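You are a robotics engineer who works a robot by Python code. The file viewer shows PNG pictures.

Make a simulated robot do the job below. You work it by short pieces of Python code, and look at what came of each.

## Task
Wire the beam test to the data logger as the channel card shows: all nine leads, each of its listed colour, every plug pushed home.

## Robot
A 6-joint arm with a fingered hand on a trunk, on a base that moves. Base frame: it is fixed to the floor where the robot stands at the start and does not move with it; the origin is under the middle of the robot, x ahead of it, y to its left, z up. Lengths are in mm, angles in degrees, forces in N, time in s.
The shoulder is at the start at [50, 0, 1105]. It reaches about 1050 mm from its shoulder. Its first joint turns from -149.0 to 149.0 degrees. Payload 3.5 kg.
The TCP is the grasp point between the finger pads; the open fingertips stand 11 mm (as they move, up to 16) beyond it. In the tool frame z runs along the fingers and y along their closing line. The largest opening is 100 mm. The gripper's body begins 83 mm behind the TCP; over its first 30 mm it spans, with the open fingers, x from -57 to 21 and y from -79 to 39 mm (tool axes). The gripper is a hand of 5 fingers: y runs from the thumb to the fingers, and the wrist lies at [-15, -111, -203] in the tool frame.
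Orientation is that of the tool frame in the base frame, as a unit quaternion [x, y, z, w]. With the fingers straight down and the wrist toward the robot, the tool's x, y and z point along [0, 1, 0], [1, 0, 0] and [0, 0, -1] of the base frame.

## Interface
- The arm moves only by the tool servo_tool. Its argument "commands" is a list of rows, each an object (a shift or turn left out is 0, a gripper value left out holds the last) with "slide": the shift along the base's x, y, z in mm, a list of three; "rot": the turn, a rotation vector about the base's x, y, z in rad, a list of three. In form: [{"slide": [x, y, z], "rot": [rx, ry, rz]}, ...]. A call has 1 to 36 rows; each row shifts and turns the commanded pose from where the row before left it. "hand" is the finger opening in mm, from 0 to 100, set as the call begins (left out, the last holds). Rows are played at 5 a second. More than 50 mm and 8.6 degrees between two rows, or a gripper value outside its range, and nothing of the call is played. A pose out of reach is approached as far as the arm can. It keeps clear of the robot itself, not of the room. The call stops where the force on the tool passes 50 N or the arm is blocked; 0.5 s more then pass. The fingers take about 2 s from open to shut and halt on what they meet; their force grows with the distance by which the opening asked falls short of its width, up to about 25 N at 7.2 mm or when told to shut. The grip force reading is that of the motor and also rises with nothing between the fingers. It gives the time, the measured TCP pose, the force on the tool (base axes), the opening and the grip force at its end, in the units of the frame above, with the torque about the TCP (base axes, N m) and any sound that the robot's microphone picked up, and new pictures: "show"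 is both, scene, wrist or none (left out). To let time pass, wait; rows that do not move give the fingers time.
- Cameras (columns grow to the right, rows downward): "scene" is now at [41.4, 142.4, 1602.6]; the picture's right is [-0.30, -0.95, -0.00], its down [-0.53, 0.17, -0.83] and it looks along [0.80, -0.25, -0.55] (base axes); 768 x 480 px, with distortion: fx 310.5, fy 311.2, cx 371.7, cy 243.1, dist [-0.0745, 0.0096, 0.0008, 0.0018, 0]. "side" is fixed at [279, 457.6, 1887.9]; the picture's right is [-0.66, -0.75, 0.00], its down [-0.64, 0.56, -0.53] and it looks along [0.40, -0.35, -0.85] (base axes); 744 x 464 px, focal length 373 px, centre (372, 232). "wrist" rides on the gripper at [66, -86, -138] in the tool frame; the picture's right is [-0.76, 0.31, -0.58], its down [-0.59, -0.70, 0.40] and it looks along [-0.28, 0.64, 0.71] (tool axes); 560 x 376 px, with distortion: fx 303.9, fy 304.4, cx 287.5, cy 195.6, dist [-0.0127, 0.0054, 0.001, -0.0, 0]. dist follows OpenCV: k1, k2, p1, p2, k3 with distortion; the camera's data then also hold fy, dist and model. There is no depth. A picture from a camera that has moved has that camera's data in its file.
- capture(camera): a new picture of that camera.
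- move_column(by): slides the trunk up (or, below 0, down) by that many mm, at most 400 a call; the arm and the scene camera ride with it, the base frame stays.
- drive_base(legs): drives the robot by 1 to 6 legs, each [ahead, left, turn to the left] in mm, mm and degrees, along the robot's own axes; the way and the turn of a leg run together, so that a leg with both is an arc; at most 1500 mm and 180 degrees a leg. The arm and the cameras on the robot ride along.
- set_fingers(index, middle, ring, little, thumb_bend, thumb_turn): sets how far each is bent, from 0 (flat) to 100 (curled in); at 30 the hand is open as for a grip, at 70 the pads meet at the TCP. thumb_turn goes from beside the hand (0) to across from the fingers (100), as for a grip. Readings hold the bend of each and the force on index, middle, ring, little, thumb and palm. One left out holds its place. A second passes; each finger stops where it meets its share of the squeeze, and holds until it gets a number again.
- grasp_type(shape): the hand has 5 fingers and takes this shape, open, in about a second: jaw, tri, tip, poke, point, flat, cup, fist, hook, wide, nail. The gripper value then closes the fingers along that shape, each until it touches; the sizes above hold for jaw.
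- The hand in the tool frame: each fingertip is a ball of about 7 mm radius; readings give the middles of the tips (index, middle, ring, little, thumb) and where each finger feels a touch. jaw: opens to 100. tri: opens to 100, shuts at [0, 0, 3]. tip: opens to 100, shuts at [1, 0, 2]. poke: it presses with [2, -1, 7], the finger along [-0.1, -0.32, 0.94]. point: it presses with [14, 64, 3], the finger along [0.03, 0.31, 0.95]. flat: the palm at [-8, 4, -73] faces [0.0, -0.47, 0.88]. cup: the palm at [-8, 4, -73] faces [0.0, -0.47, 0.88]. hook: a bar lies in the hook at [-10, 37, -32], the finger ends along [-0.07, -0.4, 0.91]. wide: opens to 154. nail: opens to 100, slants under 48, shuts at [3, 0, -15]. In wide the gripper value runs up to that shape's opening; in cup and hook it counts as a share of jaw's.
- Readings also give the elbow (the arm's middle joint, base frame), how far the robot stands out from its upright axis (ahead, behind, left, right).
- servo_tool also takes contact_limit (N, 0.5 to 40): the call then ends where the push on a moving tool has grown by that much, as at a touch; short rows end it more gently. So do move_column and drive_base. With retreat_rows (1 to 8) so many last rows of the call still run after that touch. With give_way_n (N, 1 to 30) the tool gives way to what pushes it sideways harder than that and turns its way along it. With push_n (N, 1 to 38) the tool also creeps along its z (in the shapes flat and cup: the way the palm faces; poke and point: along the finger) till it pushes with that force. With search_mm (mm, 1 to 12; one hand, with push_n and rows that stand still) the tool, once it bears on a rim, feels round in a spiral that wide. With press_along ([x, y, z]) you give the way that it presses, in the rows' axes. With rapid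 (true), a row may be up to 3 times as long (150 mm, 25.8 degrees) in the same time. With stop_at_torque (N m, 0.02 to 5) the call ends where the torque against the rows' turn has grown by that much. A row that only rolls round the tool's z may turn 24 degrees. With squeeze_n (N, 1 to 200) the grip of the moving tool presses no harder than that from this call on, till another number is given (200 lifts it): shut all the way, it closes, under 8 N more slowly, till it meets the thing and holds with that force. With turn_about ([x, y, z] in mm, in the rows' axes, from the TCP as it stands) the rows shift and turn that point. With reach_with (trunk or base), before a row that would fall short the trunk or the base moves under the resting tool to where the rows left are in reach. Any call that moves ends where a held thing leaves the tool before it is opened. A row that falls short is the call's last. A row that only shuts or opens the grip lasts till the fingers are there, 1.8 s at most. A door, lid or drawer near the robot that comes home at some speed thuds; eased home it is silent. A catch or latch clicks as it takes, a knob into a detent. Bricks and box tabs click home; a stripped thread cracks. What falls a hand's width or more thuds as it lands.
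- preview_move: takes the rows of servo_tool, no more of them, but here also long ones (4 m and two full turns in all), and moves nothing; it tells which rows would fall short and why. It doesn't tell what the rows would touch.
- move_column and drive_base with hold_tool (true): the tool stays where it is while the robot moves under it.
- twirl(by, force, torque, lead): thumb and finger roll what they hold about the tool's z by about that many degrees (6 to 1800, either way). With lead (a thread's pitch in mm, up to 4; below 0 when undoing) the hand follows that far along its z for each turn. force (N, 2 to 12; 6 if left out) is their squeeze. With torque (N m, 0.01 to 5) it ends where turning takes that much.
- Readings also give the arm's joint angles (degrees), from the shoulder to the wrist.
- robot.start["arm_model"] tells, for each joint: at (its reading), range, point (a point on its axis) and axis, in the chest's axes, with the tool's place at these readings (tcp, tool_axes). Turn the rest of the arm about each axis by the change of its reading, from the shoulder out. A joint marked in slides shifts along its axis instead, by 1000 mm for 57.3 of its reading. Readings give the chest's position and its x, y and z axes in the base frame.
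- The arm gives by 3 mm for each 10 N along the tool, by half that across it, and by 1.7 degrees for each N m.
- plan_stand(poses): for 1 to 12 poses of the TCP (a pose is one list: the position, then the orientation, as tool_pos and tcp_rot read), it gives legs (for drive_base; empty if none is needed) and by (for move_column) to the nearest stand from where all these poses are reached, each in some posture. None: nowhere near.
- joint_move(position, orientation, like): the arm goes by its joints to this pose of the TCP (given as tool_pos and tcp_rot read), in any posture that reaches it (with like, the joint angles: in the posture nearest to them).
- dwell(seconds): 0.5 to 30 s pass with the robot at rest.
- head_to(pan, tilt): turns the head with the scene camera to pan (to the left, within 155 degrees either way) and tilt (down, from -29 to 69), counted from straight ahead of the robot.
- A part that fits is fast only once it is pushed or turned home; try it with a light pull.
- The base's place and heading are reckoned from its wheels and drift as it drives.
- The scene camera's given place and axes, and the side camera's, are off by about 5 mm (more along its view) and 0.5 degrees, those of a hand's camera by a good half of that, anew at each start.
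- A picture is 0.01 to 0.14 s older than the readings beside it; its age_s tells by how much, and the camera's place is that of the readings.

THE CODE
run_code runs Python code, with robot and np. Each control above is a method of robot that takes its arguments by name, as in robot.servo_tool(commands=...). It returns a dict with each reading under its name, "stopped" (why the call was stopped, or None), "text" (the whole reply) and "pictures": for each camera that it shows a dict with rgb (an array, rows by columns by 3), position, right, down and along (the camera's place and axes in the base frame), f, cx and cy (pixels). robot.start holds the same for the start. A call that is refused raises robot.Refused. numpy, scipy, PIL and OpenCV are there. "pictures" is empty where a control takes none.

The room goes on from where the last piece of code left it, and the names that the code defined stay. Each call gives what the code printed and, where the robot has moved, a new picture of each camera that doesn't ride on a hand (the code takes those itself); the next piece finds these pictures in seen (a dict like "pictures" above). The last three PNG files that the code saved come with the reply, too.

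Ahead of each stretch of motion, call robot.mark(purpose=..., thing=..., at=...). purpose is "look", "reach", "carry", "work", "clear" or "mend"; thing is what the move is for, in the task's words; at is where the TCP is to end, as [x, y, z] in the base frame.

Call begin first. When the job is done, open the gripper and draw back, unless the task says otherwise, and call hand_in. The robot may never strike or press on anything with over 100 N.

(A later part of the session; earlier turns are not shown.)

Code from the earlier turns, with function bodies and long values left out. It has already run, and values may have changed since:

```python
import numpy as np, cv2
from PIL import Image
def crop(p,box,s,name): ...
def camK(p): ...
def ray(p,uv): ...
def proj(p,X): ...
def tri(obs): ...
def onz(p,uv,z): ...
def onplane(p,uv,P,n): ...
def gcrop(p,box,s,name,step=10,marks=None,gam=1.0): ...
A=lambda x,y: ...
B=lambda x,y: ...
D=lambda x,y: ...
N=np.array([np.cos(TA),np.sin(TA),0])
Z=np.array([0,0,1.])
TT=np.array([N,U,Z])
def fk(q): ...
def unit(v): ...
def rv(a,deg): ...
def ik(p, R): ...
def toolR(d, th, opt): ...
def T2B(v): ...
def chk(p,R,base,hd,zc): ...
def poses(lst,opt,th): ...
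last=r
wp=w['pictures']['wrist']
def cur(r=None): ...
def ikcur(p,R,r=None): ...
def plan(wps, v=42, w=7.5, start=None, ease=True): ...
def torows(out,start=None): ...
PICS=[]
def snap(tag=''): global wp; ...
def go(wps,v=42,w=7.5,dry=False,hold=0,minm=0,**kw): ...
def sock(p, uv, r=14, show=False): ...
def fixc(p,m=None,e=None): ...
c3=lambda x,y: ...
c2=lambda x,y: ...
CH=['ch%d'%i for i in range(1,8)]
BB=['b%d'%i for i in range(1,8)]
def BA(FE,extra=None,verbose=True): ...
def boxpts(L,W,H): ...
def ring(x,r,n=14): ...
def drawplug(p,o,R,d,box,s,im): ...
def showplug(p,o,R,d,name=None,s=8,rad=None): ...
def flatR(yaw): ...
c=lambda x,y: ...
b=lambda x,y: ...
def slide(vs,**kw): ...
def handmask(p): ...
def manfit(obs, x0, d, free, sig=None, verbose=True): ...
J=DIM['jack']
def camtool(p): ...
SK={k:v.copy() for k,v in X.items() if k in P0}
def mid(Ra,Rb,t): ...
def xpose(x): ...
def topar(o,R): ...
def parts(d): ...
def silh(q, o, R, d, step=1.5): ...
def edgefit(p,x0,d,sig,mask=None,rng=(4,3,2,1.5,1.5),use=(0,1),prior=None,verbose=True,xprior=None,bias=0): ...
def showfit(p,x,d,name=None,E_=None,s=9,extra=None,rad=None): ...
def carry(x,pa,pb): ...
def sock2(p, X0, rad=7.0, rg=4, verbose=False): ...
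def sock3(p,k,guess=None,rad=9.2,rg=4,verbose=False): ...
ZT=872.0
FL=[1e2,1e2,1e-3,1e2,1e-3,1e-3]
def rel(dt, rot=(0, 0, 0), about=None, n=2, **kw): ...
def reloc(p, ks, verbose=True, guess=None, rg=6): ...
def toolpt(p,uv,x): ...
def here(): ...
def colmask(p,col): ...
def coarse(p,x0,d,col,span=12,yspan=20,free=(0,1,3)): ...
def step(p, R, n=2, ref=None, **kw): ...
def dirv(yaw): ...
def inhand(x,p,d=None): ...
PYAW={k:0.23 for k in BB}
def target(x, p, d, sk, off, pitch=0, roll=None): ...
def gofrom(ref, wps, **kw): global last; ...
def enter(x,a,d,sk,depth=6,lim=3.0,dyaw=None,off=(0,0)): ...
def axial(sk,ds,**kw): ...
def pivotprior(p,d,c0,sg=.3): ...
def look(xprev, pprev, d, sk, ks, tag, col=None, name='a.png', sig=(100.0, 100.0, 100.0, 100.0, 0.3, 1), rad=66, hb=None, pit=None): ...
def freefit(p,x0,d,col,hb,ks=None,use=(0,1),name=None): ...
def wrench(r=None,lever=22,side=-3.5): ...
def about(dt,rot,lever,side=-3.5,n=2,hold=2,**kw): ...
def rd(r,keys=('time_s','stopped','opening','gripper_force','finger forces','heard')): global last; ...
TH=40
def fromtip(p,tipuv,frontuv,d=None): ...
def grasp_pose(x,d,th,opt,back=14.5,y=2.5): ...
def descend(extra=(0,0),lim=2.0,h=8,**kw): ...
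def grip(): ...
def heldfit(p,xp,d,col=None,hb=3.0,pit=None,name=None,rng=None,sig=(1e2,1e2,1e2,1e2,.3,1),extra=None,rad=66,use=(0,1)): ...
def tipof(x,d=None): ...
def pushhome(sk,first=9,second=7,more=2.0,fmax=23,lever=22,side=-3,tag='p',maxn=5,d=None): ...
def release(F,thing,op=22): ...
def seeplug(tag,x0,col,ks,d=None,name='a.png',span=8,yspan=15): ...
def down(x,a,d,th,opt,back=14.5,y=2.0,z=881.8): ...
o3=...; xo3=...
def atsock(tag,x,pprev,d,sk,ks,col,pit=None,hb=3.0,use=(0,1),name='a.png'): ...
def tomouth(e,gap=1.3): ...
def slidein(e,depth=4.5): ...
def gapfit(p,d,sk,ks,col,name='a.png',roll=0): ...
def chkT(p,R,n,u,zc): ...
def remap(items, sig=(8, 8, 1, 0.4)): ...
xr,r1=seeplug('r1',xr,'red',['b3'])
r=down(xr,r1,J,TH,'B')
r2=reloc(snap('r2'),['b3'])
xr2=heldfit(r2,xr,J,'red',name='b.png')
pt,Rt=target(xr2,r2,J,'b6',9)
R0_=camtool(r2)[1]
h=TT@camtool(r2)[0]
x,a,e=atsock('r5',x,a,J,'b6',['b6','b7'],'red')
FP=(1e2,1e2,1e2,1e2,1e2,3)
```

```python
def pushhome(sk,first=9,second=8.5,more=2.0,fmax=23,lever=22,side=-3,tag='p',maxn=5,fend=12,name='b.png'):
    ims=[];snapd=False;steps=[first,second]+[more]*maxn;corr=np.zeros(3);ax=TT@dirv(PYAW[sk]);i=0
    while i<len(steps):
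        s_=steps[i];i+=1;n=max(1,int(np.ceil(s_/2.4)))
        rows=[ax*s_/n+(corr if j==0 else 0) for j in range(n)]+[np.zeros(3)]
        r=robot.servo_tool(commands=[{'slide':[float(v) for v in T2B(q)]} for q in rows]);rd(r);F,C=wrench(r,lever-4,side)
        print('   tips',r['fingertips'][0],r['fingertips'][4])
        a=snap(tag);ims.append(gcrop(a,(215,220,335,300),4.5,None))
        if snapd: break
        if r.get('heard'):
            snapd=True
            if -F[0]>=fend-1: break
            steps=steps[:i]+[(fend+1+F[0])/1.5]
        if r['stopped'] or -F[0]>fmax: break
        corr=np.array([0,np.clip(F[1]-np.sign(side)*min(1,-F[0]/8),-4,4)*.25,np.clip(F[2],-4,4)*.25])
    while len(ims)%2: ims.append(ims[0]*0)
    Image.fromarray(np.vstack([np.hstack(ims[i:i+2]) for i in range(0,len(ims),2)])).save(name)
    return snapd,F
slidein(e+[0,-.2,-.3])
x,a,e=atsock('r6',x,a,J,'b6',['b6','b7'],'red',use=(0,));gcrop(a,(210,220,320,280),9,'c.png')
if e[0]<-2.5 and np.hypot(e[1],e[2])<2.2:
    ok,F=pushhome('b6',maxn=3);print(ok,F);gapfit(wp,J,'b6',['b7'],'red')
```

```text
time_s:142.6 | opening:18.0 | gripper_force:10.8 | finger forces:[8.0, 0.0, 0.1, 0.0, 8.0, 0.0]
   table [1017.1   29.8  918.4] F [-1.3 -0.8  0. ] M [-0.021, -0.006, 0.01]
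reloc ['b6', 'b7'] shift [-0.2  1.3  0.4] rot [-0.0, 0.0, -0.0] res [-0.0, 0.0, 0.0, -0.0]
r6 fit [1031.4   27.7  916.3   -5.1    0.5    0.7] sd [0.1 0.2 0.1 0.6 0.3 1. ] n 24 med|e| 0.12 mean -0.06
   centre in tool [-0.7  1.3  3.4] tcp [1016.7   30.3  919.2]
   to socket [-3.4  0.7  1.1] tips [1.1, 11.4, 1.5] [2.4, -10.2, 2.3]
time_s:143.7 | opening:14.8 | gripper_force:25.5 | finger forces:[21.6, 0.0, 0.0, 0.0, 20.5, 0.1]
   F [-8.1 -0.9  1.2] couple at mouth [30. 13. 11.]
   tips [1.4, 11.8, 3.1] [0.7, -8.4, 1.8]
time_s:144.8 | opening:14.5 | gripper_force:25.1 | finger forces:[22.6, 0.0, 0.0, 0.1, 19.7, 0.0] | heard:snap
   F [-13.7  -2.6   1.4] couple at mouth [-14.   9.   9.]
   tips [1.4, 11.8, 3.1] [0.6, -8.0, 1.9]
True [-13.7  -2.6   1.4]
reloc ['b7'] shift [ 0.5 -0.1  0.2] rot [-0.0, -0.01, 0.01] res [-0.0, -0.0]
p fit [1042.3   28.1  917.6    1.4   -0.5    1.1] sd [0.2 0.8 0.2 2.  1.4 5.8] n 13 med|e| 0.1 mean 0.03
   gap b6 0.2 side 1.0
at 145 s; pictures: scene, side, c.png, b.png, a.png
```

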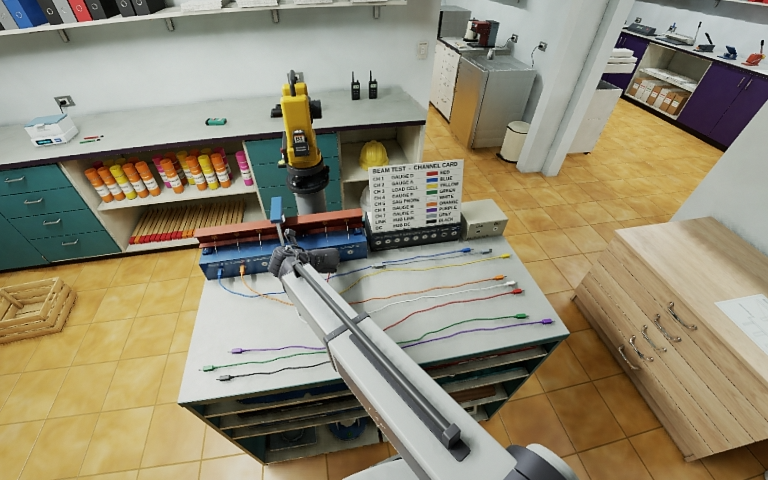

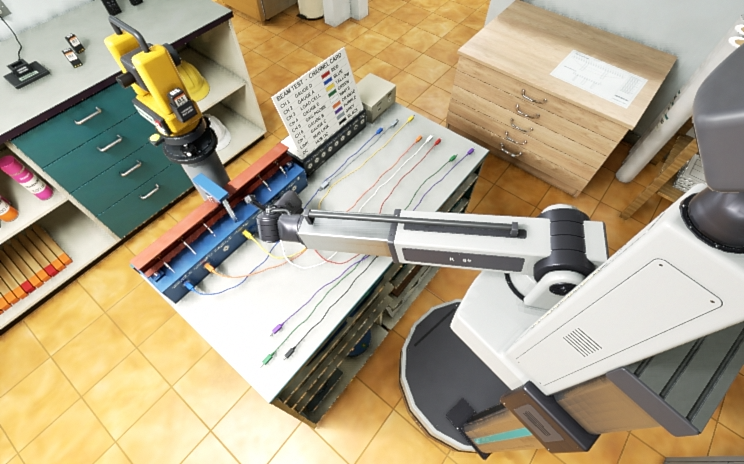

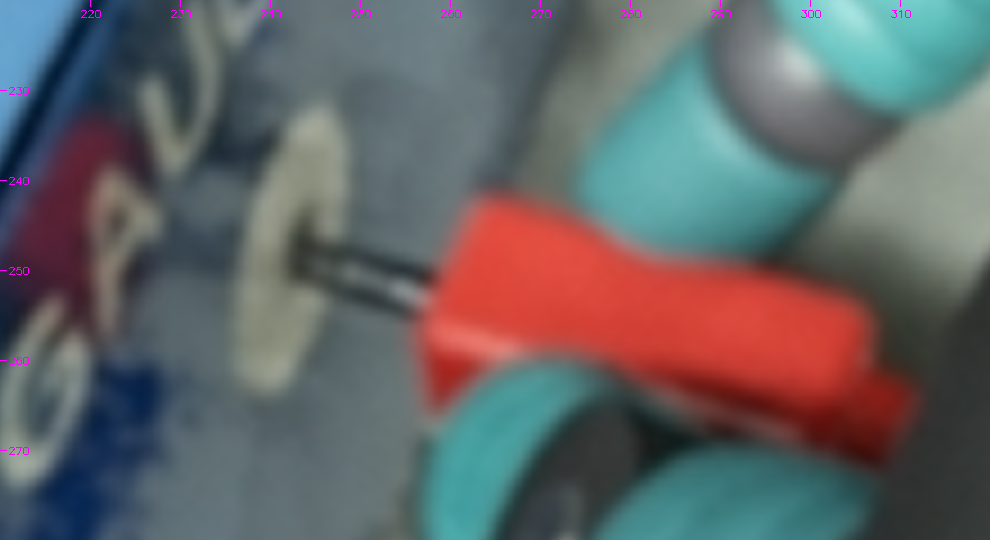

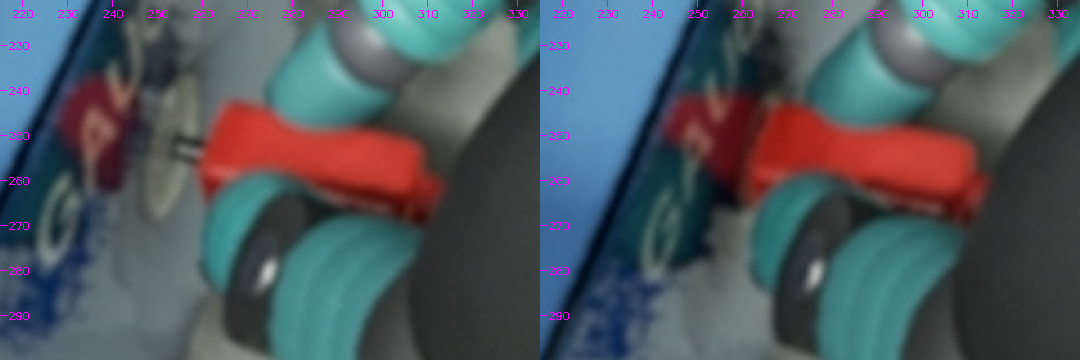

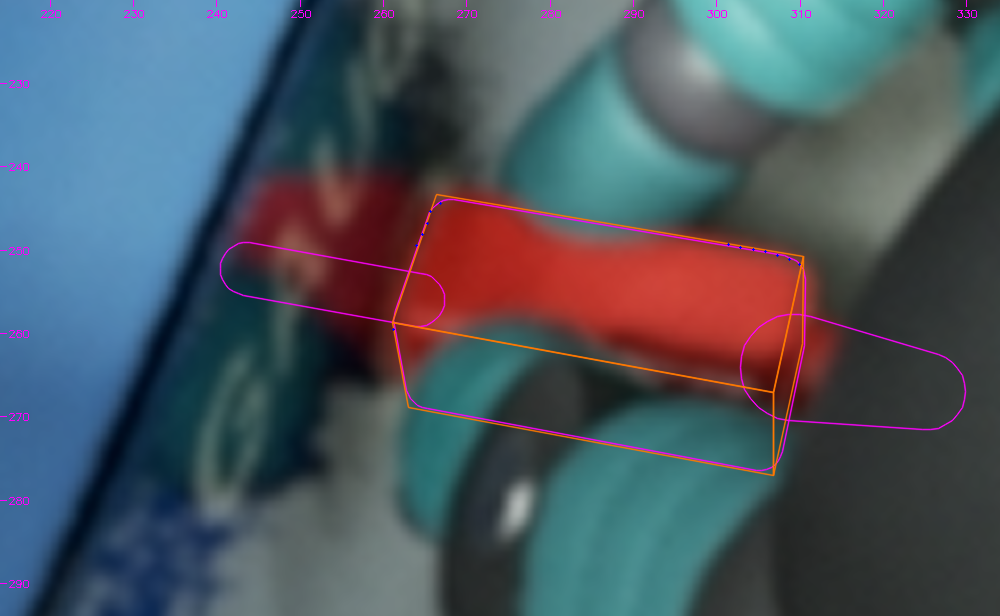

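```python
release(F,'red lead, left plug')
xp_=np.array([763,328,ZT+5.6,90,0,0]);pg,Rg=grasp_pose(xp_,J,TH,'B',15.5);h=here();Rc=cur()[1]
robot.mark(purpose='reach',thing='purple lead, left plug',at=list(pg))
go([(T2B(h+[-4,0,24]),Rc),(T2B([950,140,990]),mid(Rc,Rg,.3)),(pg+T2B([30,-25,55]),mid(Rc,Rg,.9)),(pg+Z*15,Rg)])
xp_,p1=seeplug('p1',xp_,'purple',['b3'])
gcrop(p1,(0,0,560,376),2,'b.png',50,marks=proj(fixc(p1),[SK[k] for k in BB]))
```

```text
time_s:146.0 | opening:21.8 | gripper_force:0.1 | finger forces:[0.1, 0.0, 0.0, 0.0, 0.0, 0.0]
   table [1028.    28.9  919.6] F [0.1 0.2 0.2] M [0.002, 0.01, 0.02]
time_s:149.4 | opening:26.1 | gripper_force:0.0 | finger forces:[0.1, 0.1, 0.1, 0.0, 0.0, 0.1]
   table [759.2 310.6 896.4] err [-1.3  0.1 -0.6] [ 0.   0.1 -0.4] F [-0.8  0.  -0.2]
reloc ['b3'] shift [0.2 0.3 0.4] rot [0.01, -0.02, 0.01] res [-0.0, -0.0]
p1 fit [763.4 328.4 877.6  85.6  -0.    0. ] sd [0.1 0.1 0.  0.2 0.  0. ] n 69 med|e| 0.22 mean -0.2
   centre in tool [-8.8  3.9 17.3] tcp [758.5 310.9 896.5]
at 149 s; pictures: scene, side, a.png, b.png
```

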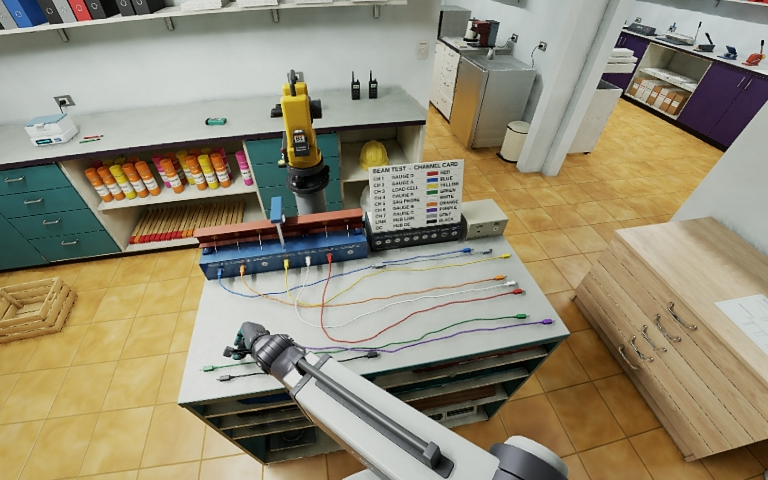

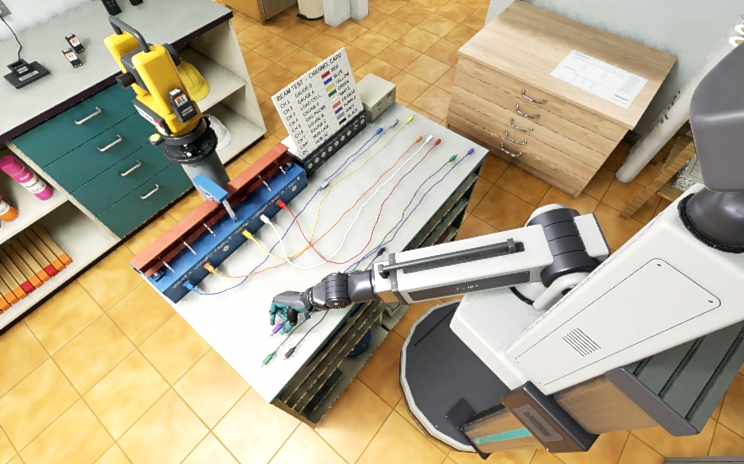

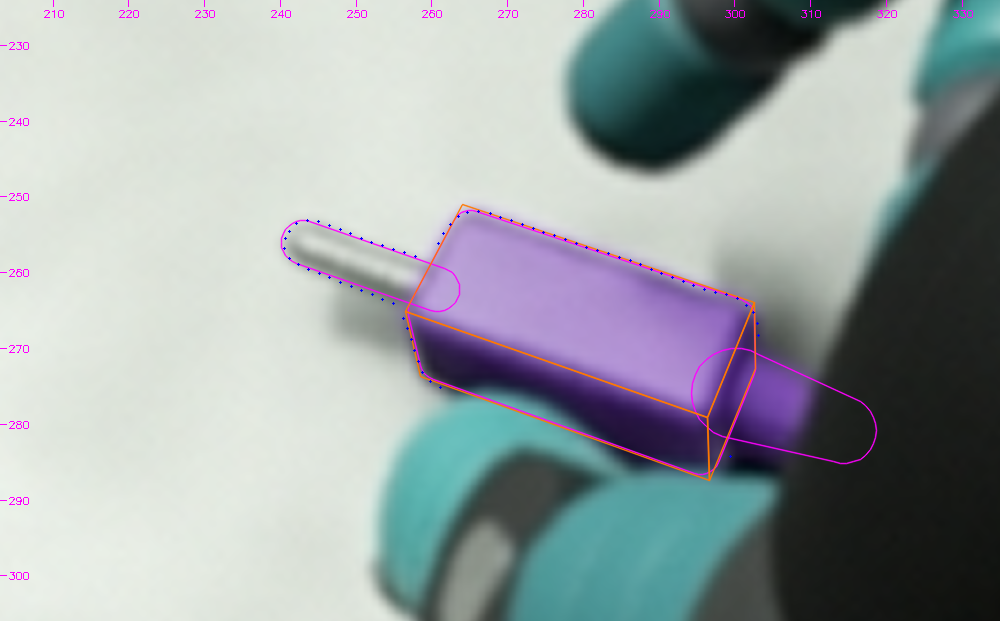

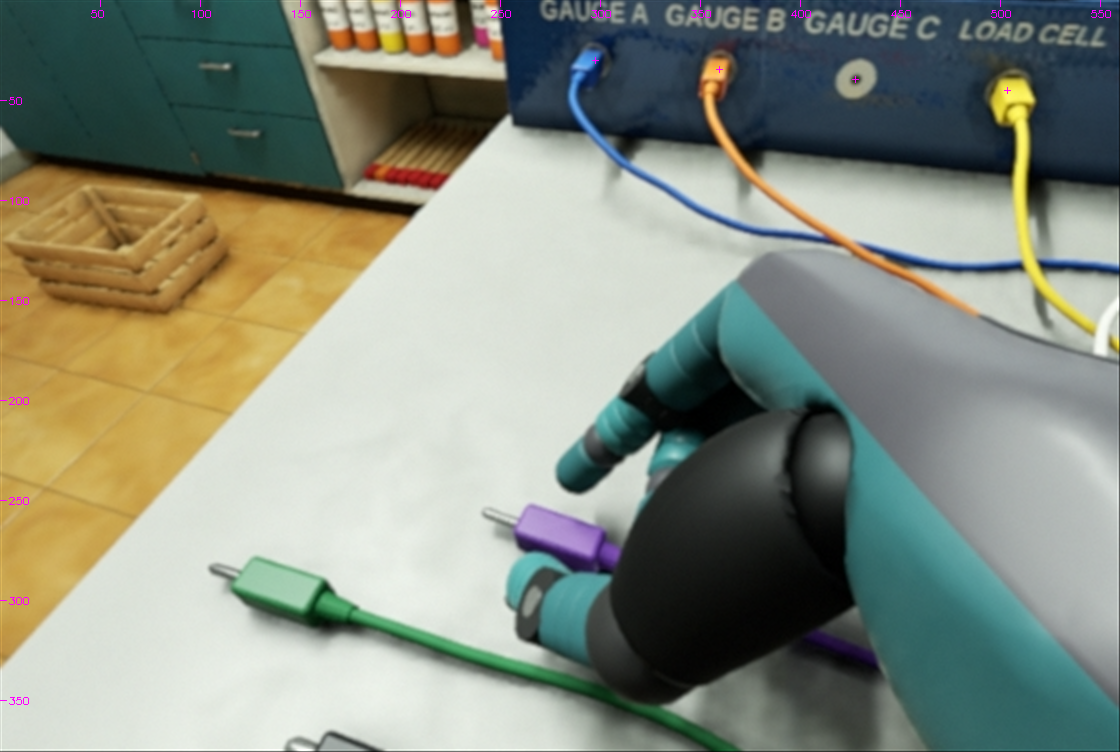

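```python
xg=coarse(p1,[724,400,ZT+5.6,90,0,0],J,'green');xg,_=edgefit(p1,xg,J,FL,rng=(2,1.5,1.5))
r=down(xp_,p1,J,TH,'B',back=15.5,z=882.2)
assert not r['stopped']
grip()
p2=reloc(snap('p2'),['b3']);xp2=heldfit(p2,xp_,J,'purple',name='b.png')
assert min(last['finger forces'][0],last['finger forces'][4])>6
pt,Rt=target(xp2,p2,J,'b3',9);R0_=camtool(p2)[1];h=TT@camtool(p2)[0]
robot.mark(purpose='carry',thing='purple lead, left plug to GAUGE C',at=list(pt))
gofrom(p2,[(T2B(h+[1,0,16]),R0_),(T2B([830,292,950]),mid(R0_,Rt,.4)),(T2B([925,255,960]),mid(R0_,Rt,.88)),(pt+T2B([-22,2,12]),Rt),(pt,Rt)],v=40,w=7.5)
x,a,e=atsock('p3',xp2,p2,J,'b3',['b3','b7'],'purple',pit=2,name='c.png')
robot.mark(purpose='work',thing='purple plug into GAUGE C',at=list(pt+N*22))
tomouth(e)
x,a,e=atsock('p4',x,a,J,'b3',['b3','b7'],'purple');heldfit(a,x,J,'purple',sig=FP)
```

```text
p1 fit [722.6 401.5 877.6  90.6  -0.    0. ] sd [0.  0.1 0.  0.2 0.  0. ] n 74 med|e| 0.29 mean -0.25
time_s:150.8 | opening:26.6 | gripper_force:0.1 | finger forces:[0.0, 0.0, 0.0, 0.0, 2.5, 0.1]
   moved [  1.6   0.3 -14.3] F [ 0.1 -0.3  2.9] [None, None, None, None, [-4.8, -20.5, 12.5]]
time_s:152.5 | opening:14.6 | gripper_force:11.5 | finger forces:[10.1, 0.0, 0.1, 0.0, 10.4, 0.1]
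   table [760.9 310.6 880.3] F [ 0.5 -0.1  0.1] M [0.016, -0.023, 0.01]
[1.2, 13.5, 2.8] [1.5, -8.4, 2.0] [[1.2, 9.3, 2.7], None, None, None, [1.1, -4.1, 3.8]]
reloc ['b3'] shift [0.3 0.5 0.9] rot [0.01, -0.04, 0.02] res [-0.0, -0.0]
p2 fit [764.3 327.4 879.2  85.5  -0.1  -0. ] sd [0.1 0.1 0.1 0.3 0.3 1. ] n 62 med|e| 0.31 mean -0.19
   centre in tool [0.1 1.7 4. ] tcp [761.4 311.7 882.3]
time_s:155.8 | opening:7.7 | gripper_force:11.0 | finger forces:[9.7, 0.0, 0.0, 0.0, 9.6, 0.1]
   table [1002.1  244.9  920.9] err [-0.2  1.   0.3] [ 0.1 -0.   0.2] F [-0.6 -0.6  0.6]
reloc ['b3', 'b7'] shift [-0.1  1.3  1.3] rot [-0.01, -0.01, -0.1] res [-0.0, 0.0, 0.1, -0.0]
p3 fit [1018.2  242.5  918.3   -1.8    2.     0.1] sd [0.1 0.1 0.1 0.3 0.3 1. ] n 53 med|e| 0.16 mean 0.05
   centre in tool [0.4 1.7 4.3] tcp [1001.8  244.6  920.9]
   to socket [ 9.1  0.3 -1.2] tips [1.2, 13.5, 2.8] [1.5, -8.4, 2.0]
time_s:156.7 | opening:9.7 | gripper_force:11.1 | finger forces:[10.1, 0.0, 0.0, 0.1, 10.1, 0.0]
   table [1010.6  244.6  919.3] F [-0.5 -0.5  0.2] M [0.012, 0.008, 0.0]
reloc ['b3', 'b7'] shift [0.7 0.9 0.5] rot [0.01, -0.01, -0.04] res [-0.0, 0.0, 0.0, 0.0]
p4 fit [1027.   243.2  916.6   -0.1    2.     0.3] sd [0.1 0.1 0.1 0.3 0.3 1. ] n 58 med|e| 0.36 mean 0.0
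   centre in tool [0.6 1.3 4.4] tcp [1010.5  244.5  919.2]
   to socket [ 0.2 -0.9  0.4] tips [1.7, 12.2, 3.1] [1.5, -8.4, 2.0]
p4 fit [1027.   243.3  917.     0.5    3.5    0.3] sd [0.1 0.2 0.3 0.8 1.4 2.3] n 58 med|e| 0.33 mean 0.11
   centre in tool [0.5 1.4 4.4] tcp [1010.5  244.5  919.2]
at 157 s; pictures: scene, side, b.png, c.png, a.png
```

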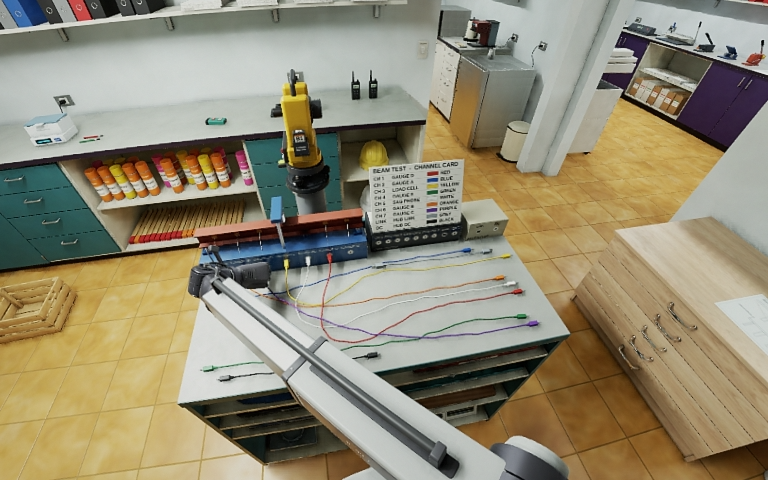

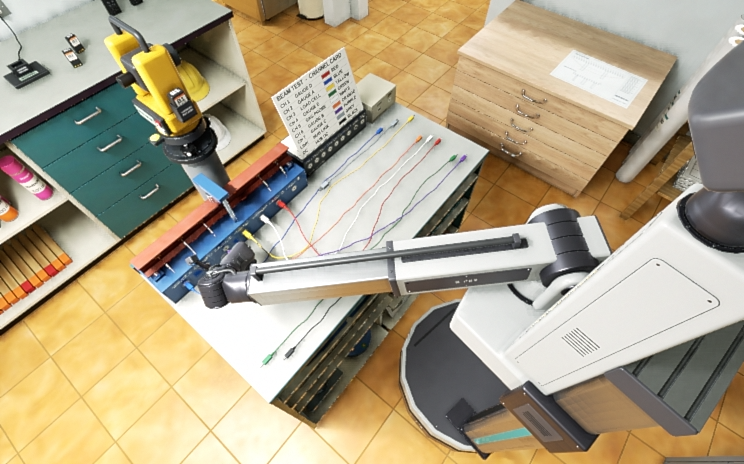

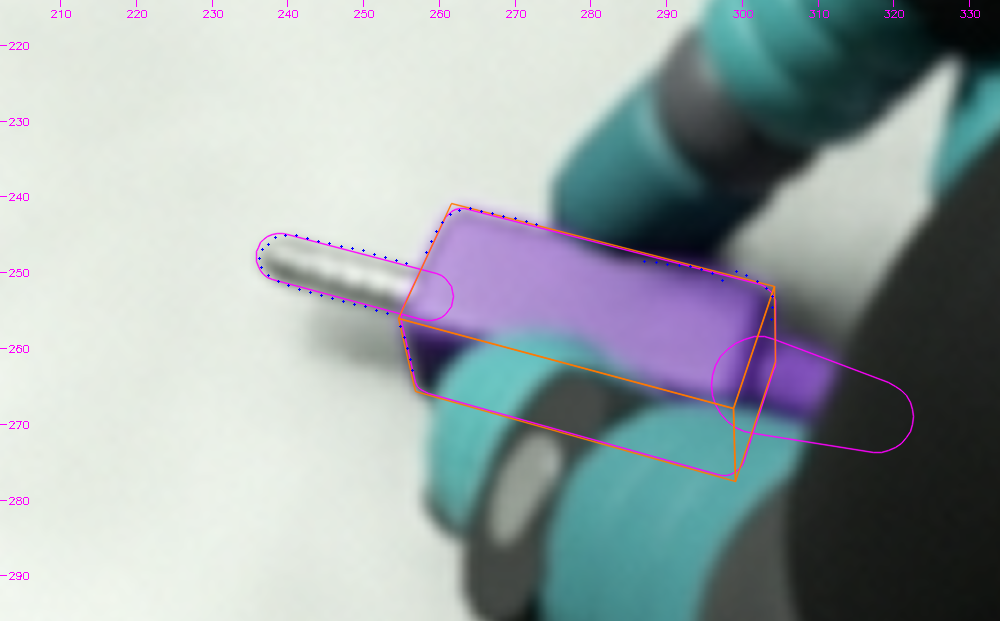

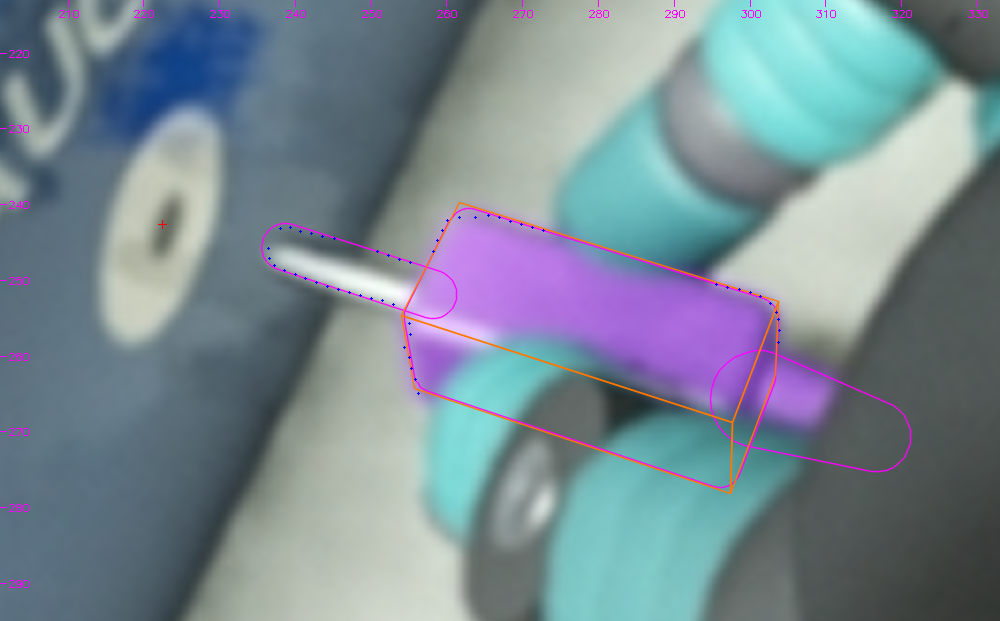

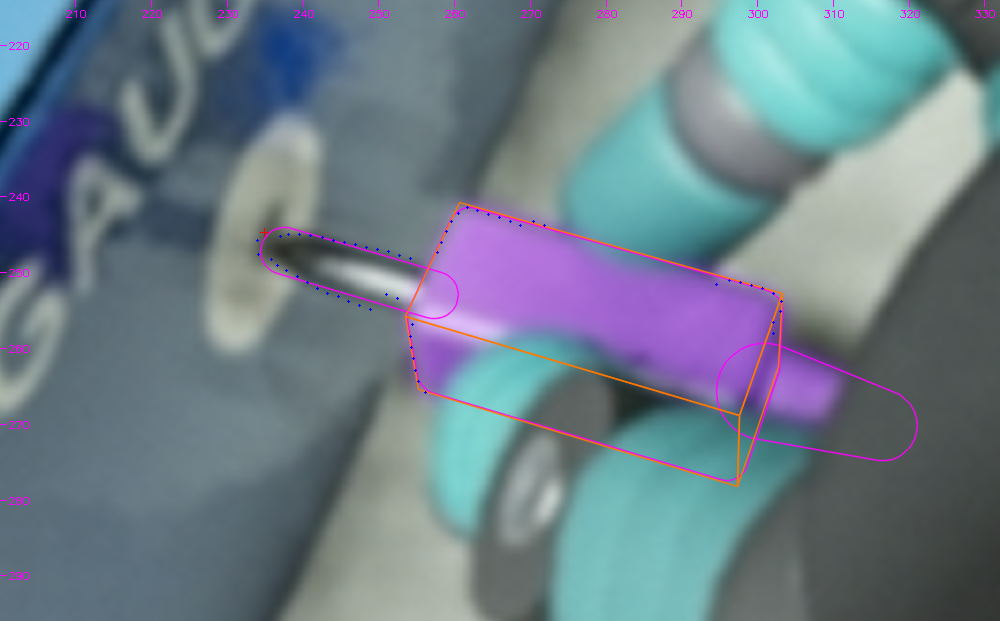

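```python
slidein(e+[0,-.2,0])
x,a,e=atsock('p5',x,a,J,'b3',['b3','b7'],'purple',use=(0,));gcrop(a,(210,220,320,280),9,'c.png')
if e[0]<-2.5 and np.hypot(e[1],e[2])<2.2:
    ok,F=pushhome('b3',maxn=3);print(ok,F);gapfit(wp,J,'b3',['b7'],'purple')
```

```text
time_s:157.8 | opening:9.7 | gripper_force:10.9 | finger forces:[10.0, 0.1, 0.1, 0.0, 10.3, 0.0]
   table [1013.3  242.1  918.3] F [-1.3  0.2 -0.2] M [0.006, -0.021, -0.03]
reloc ['b3', 'b7'] shift [0.2 0.3 0.8] rot [-0.02, -0.01, -0.03] res [-0.0, 0.0, 0.0, -0.0]
p5 fit [1030.3  242.4  916.9    1.2    2.1    0.6] sd [0.1 0.2 0.1 0.6 0.3 1. ] n 31 med|e| 0.18 mean 0.05
   centre in tool [0.4 1.1 4.3] tcp [1014.   243.2  919.4]
   to socket [-3.1 -0.4  0.2] tips [1.7, 12.2, 3.1] [1.5, -8.4, 2.0]
time_s:159.3 | opening:6.8 | gripper_force:24.5 | finger forces:[22.7, 0.0, 0.0, 0.1, 22.5, 0.1]
   F [-7.  -0.2  0.9] couple at mouth [-46.   4. -25.]
   tips [1.7, 12.2, 3.1] [2.4, -8.0, 2.3]
time_s:160.3 | opening:6.8 | gripper_force:25.1 | finger forces:[24.4, 0.1, 0.0, 0.1, 23.8, 0.1] | heard:snap
   F [-14.1  -0.4   0.6] couple at mouth [ 28.  -6. -20.]
   tips [1.7, 12.2, 3.1] [1.0, -7.6, 2.5]
True [-14.1  -0.4   0.6]
reloc ['b7'] shift [-0.9  0.2 -0.8] rot [0.03, 0.02, -0.03] res [0.0, 0.0]
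p fit [1041.6  241.5  917.5   -0.9    0.1   -0.4] sd [0.2 0.2 0.2 1.2 1.4 2.7] n 22 med|e| 0.29 mean 0.19
   gap b3 0.1 side -0.8
at 160 s; pictures: scene, side, c.png, b.png, a.png
```

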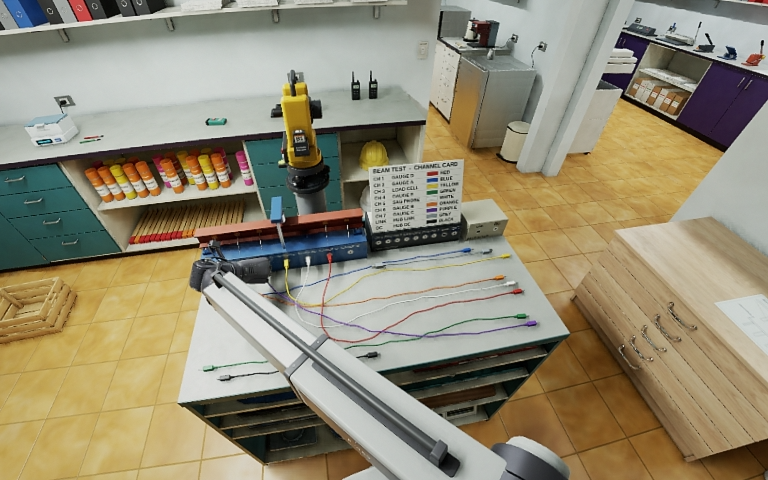

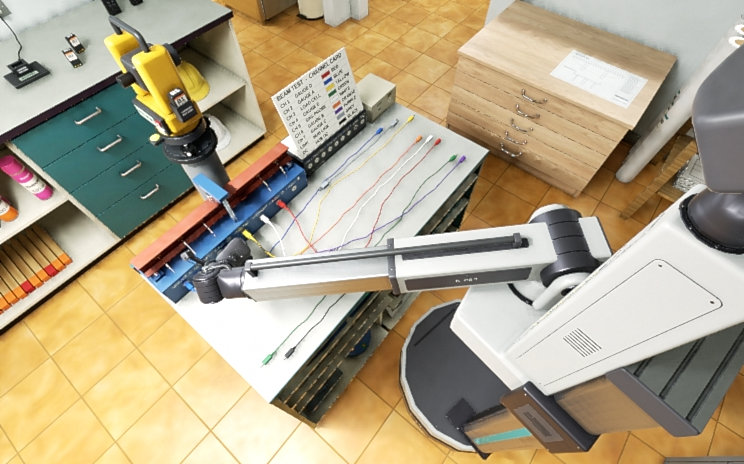

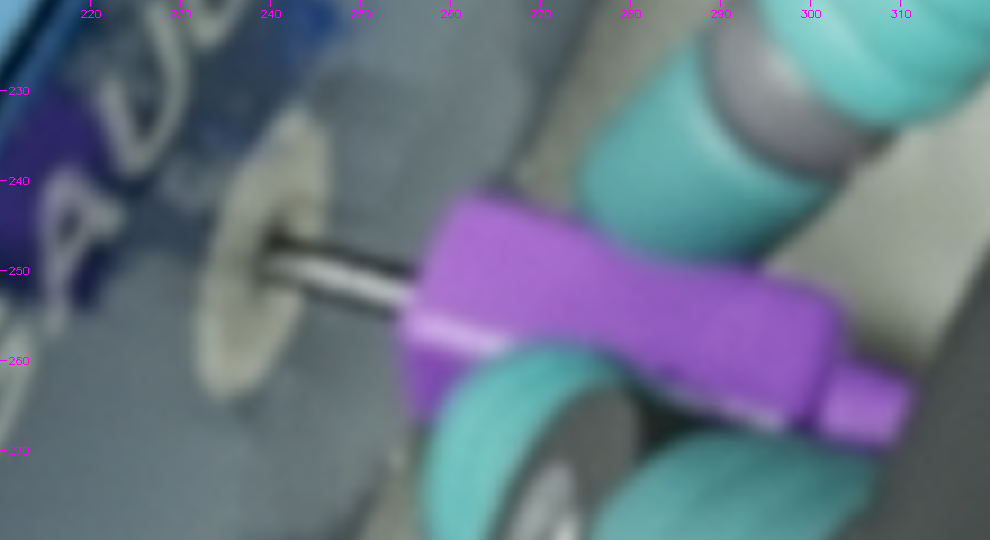

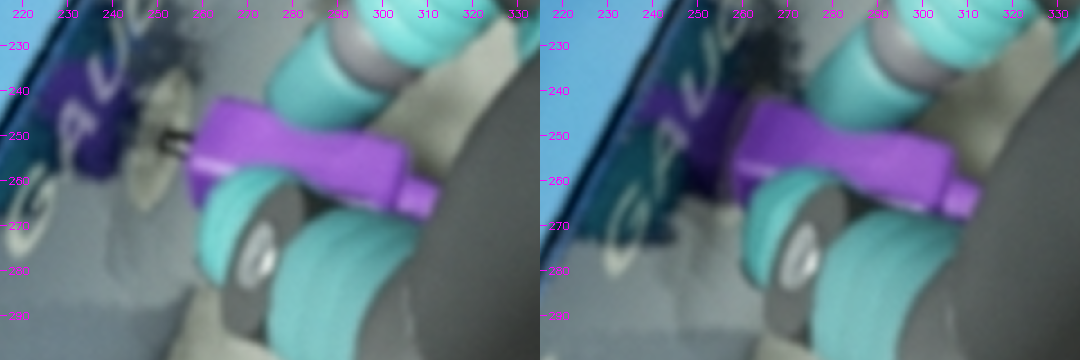

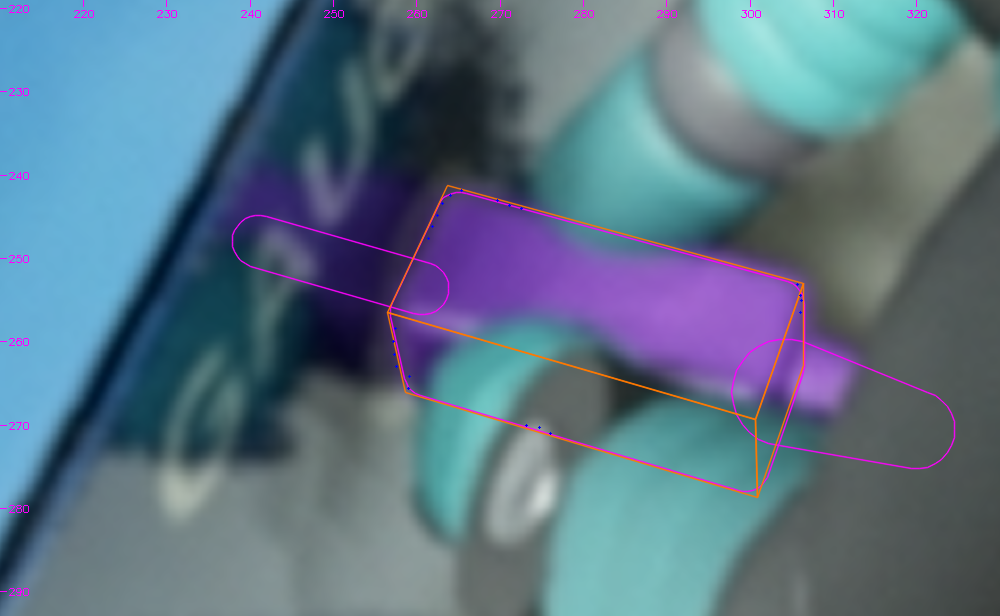

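```python
release(F,'purple lead, left plug')
pg,Rg=grasp_pose(xg,J,TH,'B',15.5);h=here();Rc=cur()[1]
robot.mark(purpose='reach',thing='green lead, left plug',at=list(pg))
go([(T2B(h+[-4,0,24]),Rc),(T2B([920,300,980]),mid(Rc,Rg,.35)),(pg+T2B([35,-15,50]),mid(Rc,Rg,.9)),(pg+Z*15,Rg)])
xg,g1=seeplug('g1',xg,'green',None)
gcrop(g1,(0,0,560,376),2,'b.png',50,marks=proj(fixc(g1),[SK[k] for k in BB]))
```

```text
time_s:161.6 | opening:26.3 | gripper_force:0.0 | finger forces:[0.0, 0.0, 0.0, 0.1, 0.1, 0.1]
   table [1023.4  243.4  919.4] F [ 0.4 -0.5 -0.8] M [0.009, 0.049, 0.02]
time_s:165.0 | opening:20.9 | gripper_force:0.1 | finger forces:[0.1, 0.1, 0.0, 0.1, 0.0, 0.0]
   table [721.8 383.3 897.2] err [ 1.5 -0.8  0.2] [ 0.2 -0.1  0.1] F [ 1.1  0.2 -0.9]
g1 fit [721.6 400.8 877.6  90.2  -0.    0. ] sd [0.1 0.1 0.  0.3 0.  0. ] n 63 med|e| 0.26 mean -0.18
   centre in tool [-9.6  0.9 18.7] tcp [720.8 382.8 898. ]
at 165 s; pictures: scene, side, a.png, b.png
```

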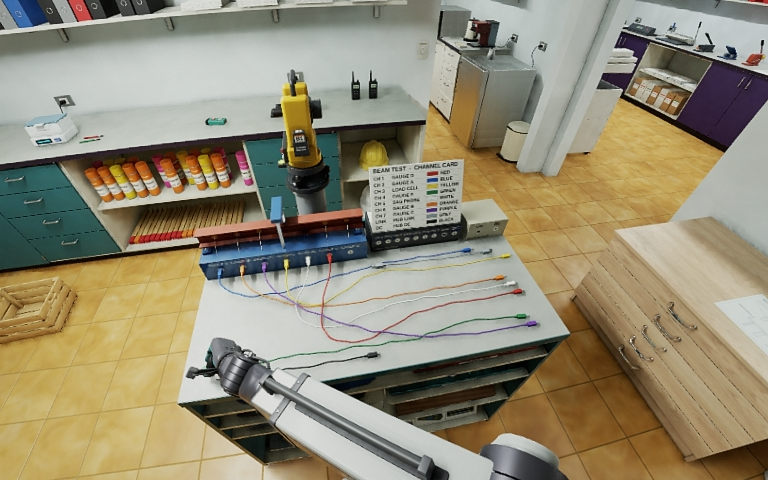

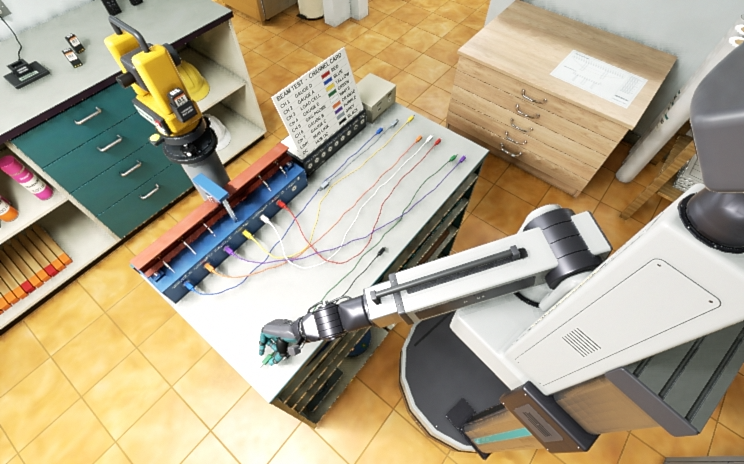

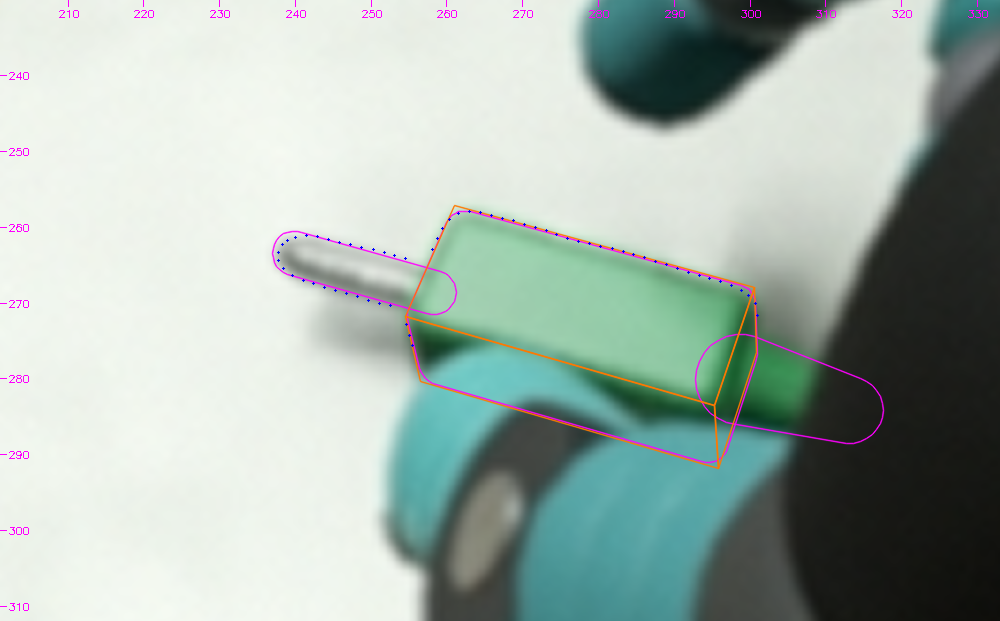

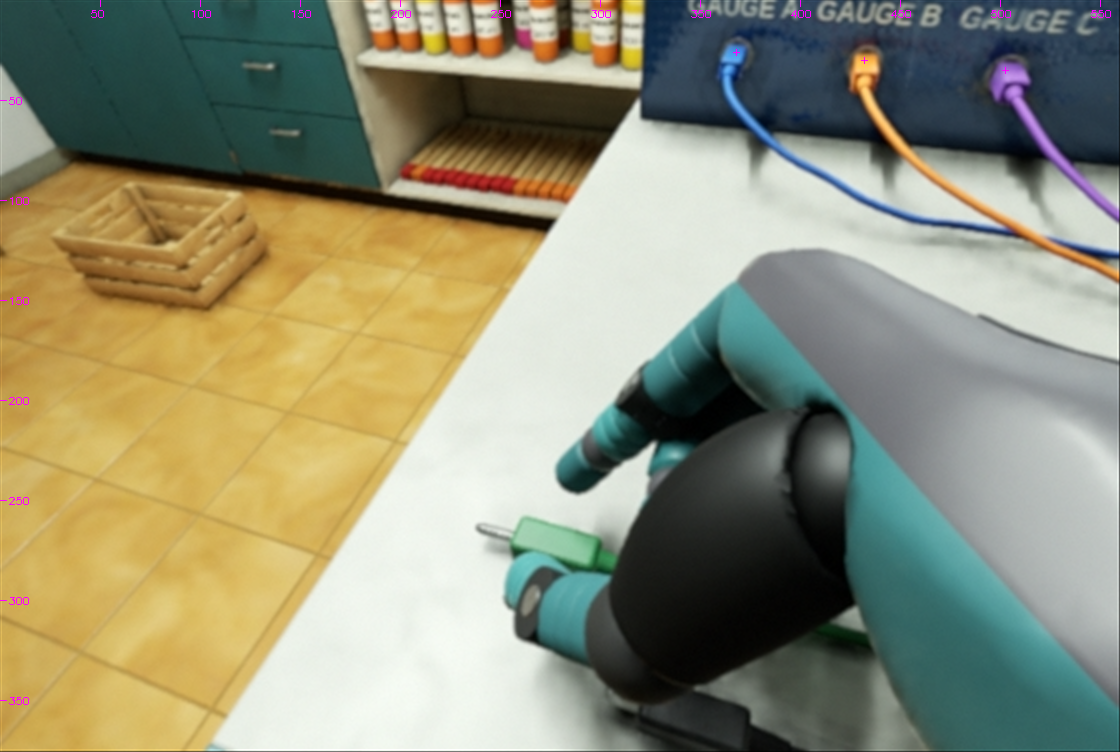

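```python
r=down(xg,g1,J,TH,'B',back=15.5,z=881.8)
assert not r['stopped']
grip()
g2=snap('g2');xg2=heldfit(g2,xg,J,'green',name='b.png')
assert min(last['finger forces'][0],last['finger forces'][4])>6
pt,Rt=target(xg2,g2,J,'b7',9.5);R0_=camtool(g2)[1];h=TT@camtool(g2)[0]
robot.mark(purpose='carry',thing='green lead, left plug to GAUGE E',at=list(pt))
gofrom(g2,[(T2B(h+[2,0,16]),R0_),(T2B([830,335,975]),mid(R0_,Rt,.3)),(T2B([935,150,1030]),mid(R0_,Rt,.75)),(pt+T2B([-22,14,30]),Rt),(pt,Rt)],v=42,w=7.5)
x,a,e=atsock('g3',xg2,g2,J,'b7',['b7','ch1','ch2','ch3'],'green',pit=2,name='c.png')
gcrop(a,(0,0,560,376),2,'b.png',50,marks=proj(fixc(a),[SK[k] for k in BB+CH]))
```

```text
time_s:166.5 | opening:21.0 | gripper_force:0.0 | finger forces:[0.1, 0.1, 0.0, 0.1, 3.1, 0.1]
   moved [ -1.1   0.6 -16.2] F [-0.9 -1.2  2.7] [None, None, None, None, [-3.6, -20.4, 12.4]]
time_s:168.2 | opening:13.5 | gripper_force:11.5 | finger forces:[11.1, 0.0, 0.0, 0.0, 10.8, 0.0]
   table [719.4 383.6 881.1] F [0.6 0.4 0.7] M [-0.034, 0.037, 0.01]
[0.8, 15.7, 3.7] [2.1, -6.7, 2.1] [[1.5, 10.6, 2.7], None, None, None, [2.1, -0.8, 2.3]]
g2 fit [723.  399.5 878.7  91.3  -0.1   0.1] sd [0.1 0.1 0.1 0.3 0.3 1. ] n 55 med|e| 0.28 mean -0.17
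   centre in tool [0.2 4.3 4.1] tcp [719.  383.5 881.7]
time_s:172.1 | opening:5.3 | gripper_force:11.4 | finger forces:[21.0, 0.1, 0.1, 0.1, 21.0, 0.0]
   table [1004.8  -42.5  920.7] err [ 2.  -2.2  0.1] [-0.1  0.   0.3] F [-0.1 -0.1  0. ]
reloc ['b7', 'ch1', 'ch2', 'ch3'] shift [ 0.  -0.5 -0.3] rot [0.0, 0.02, -0.09] res [-0.0, -0.1, -0.0, 0.2, 0.0, 0.1, 0.1, -0.1]
g3 fit [1022.1  -48.8  918.5  -14.8    2.    -0.1] sd [0.1 0.1 0.1 0.4 0.3 1. ] n 43 med|e| 0.35 mean 0.03
   centre in tool [2.3 4.6 5.8] tcp [1003.9  -40.7  921. ]
   to socket [ 6.5  7.9 -1.4] tips [1.0, 14.0, 3.3] [6.6, -5.1, 3.3]
at 172 s; pictures: scene, side, c.png, b.png
```

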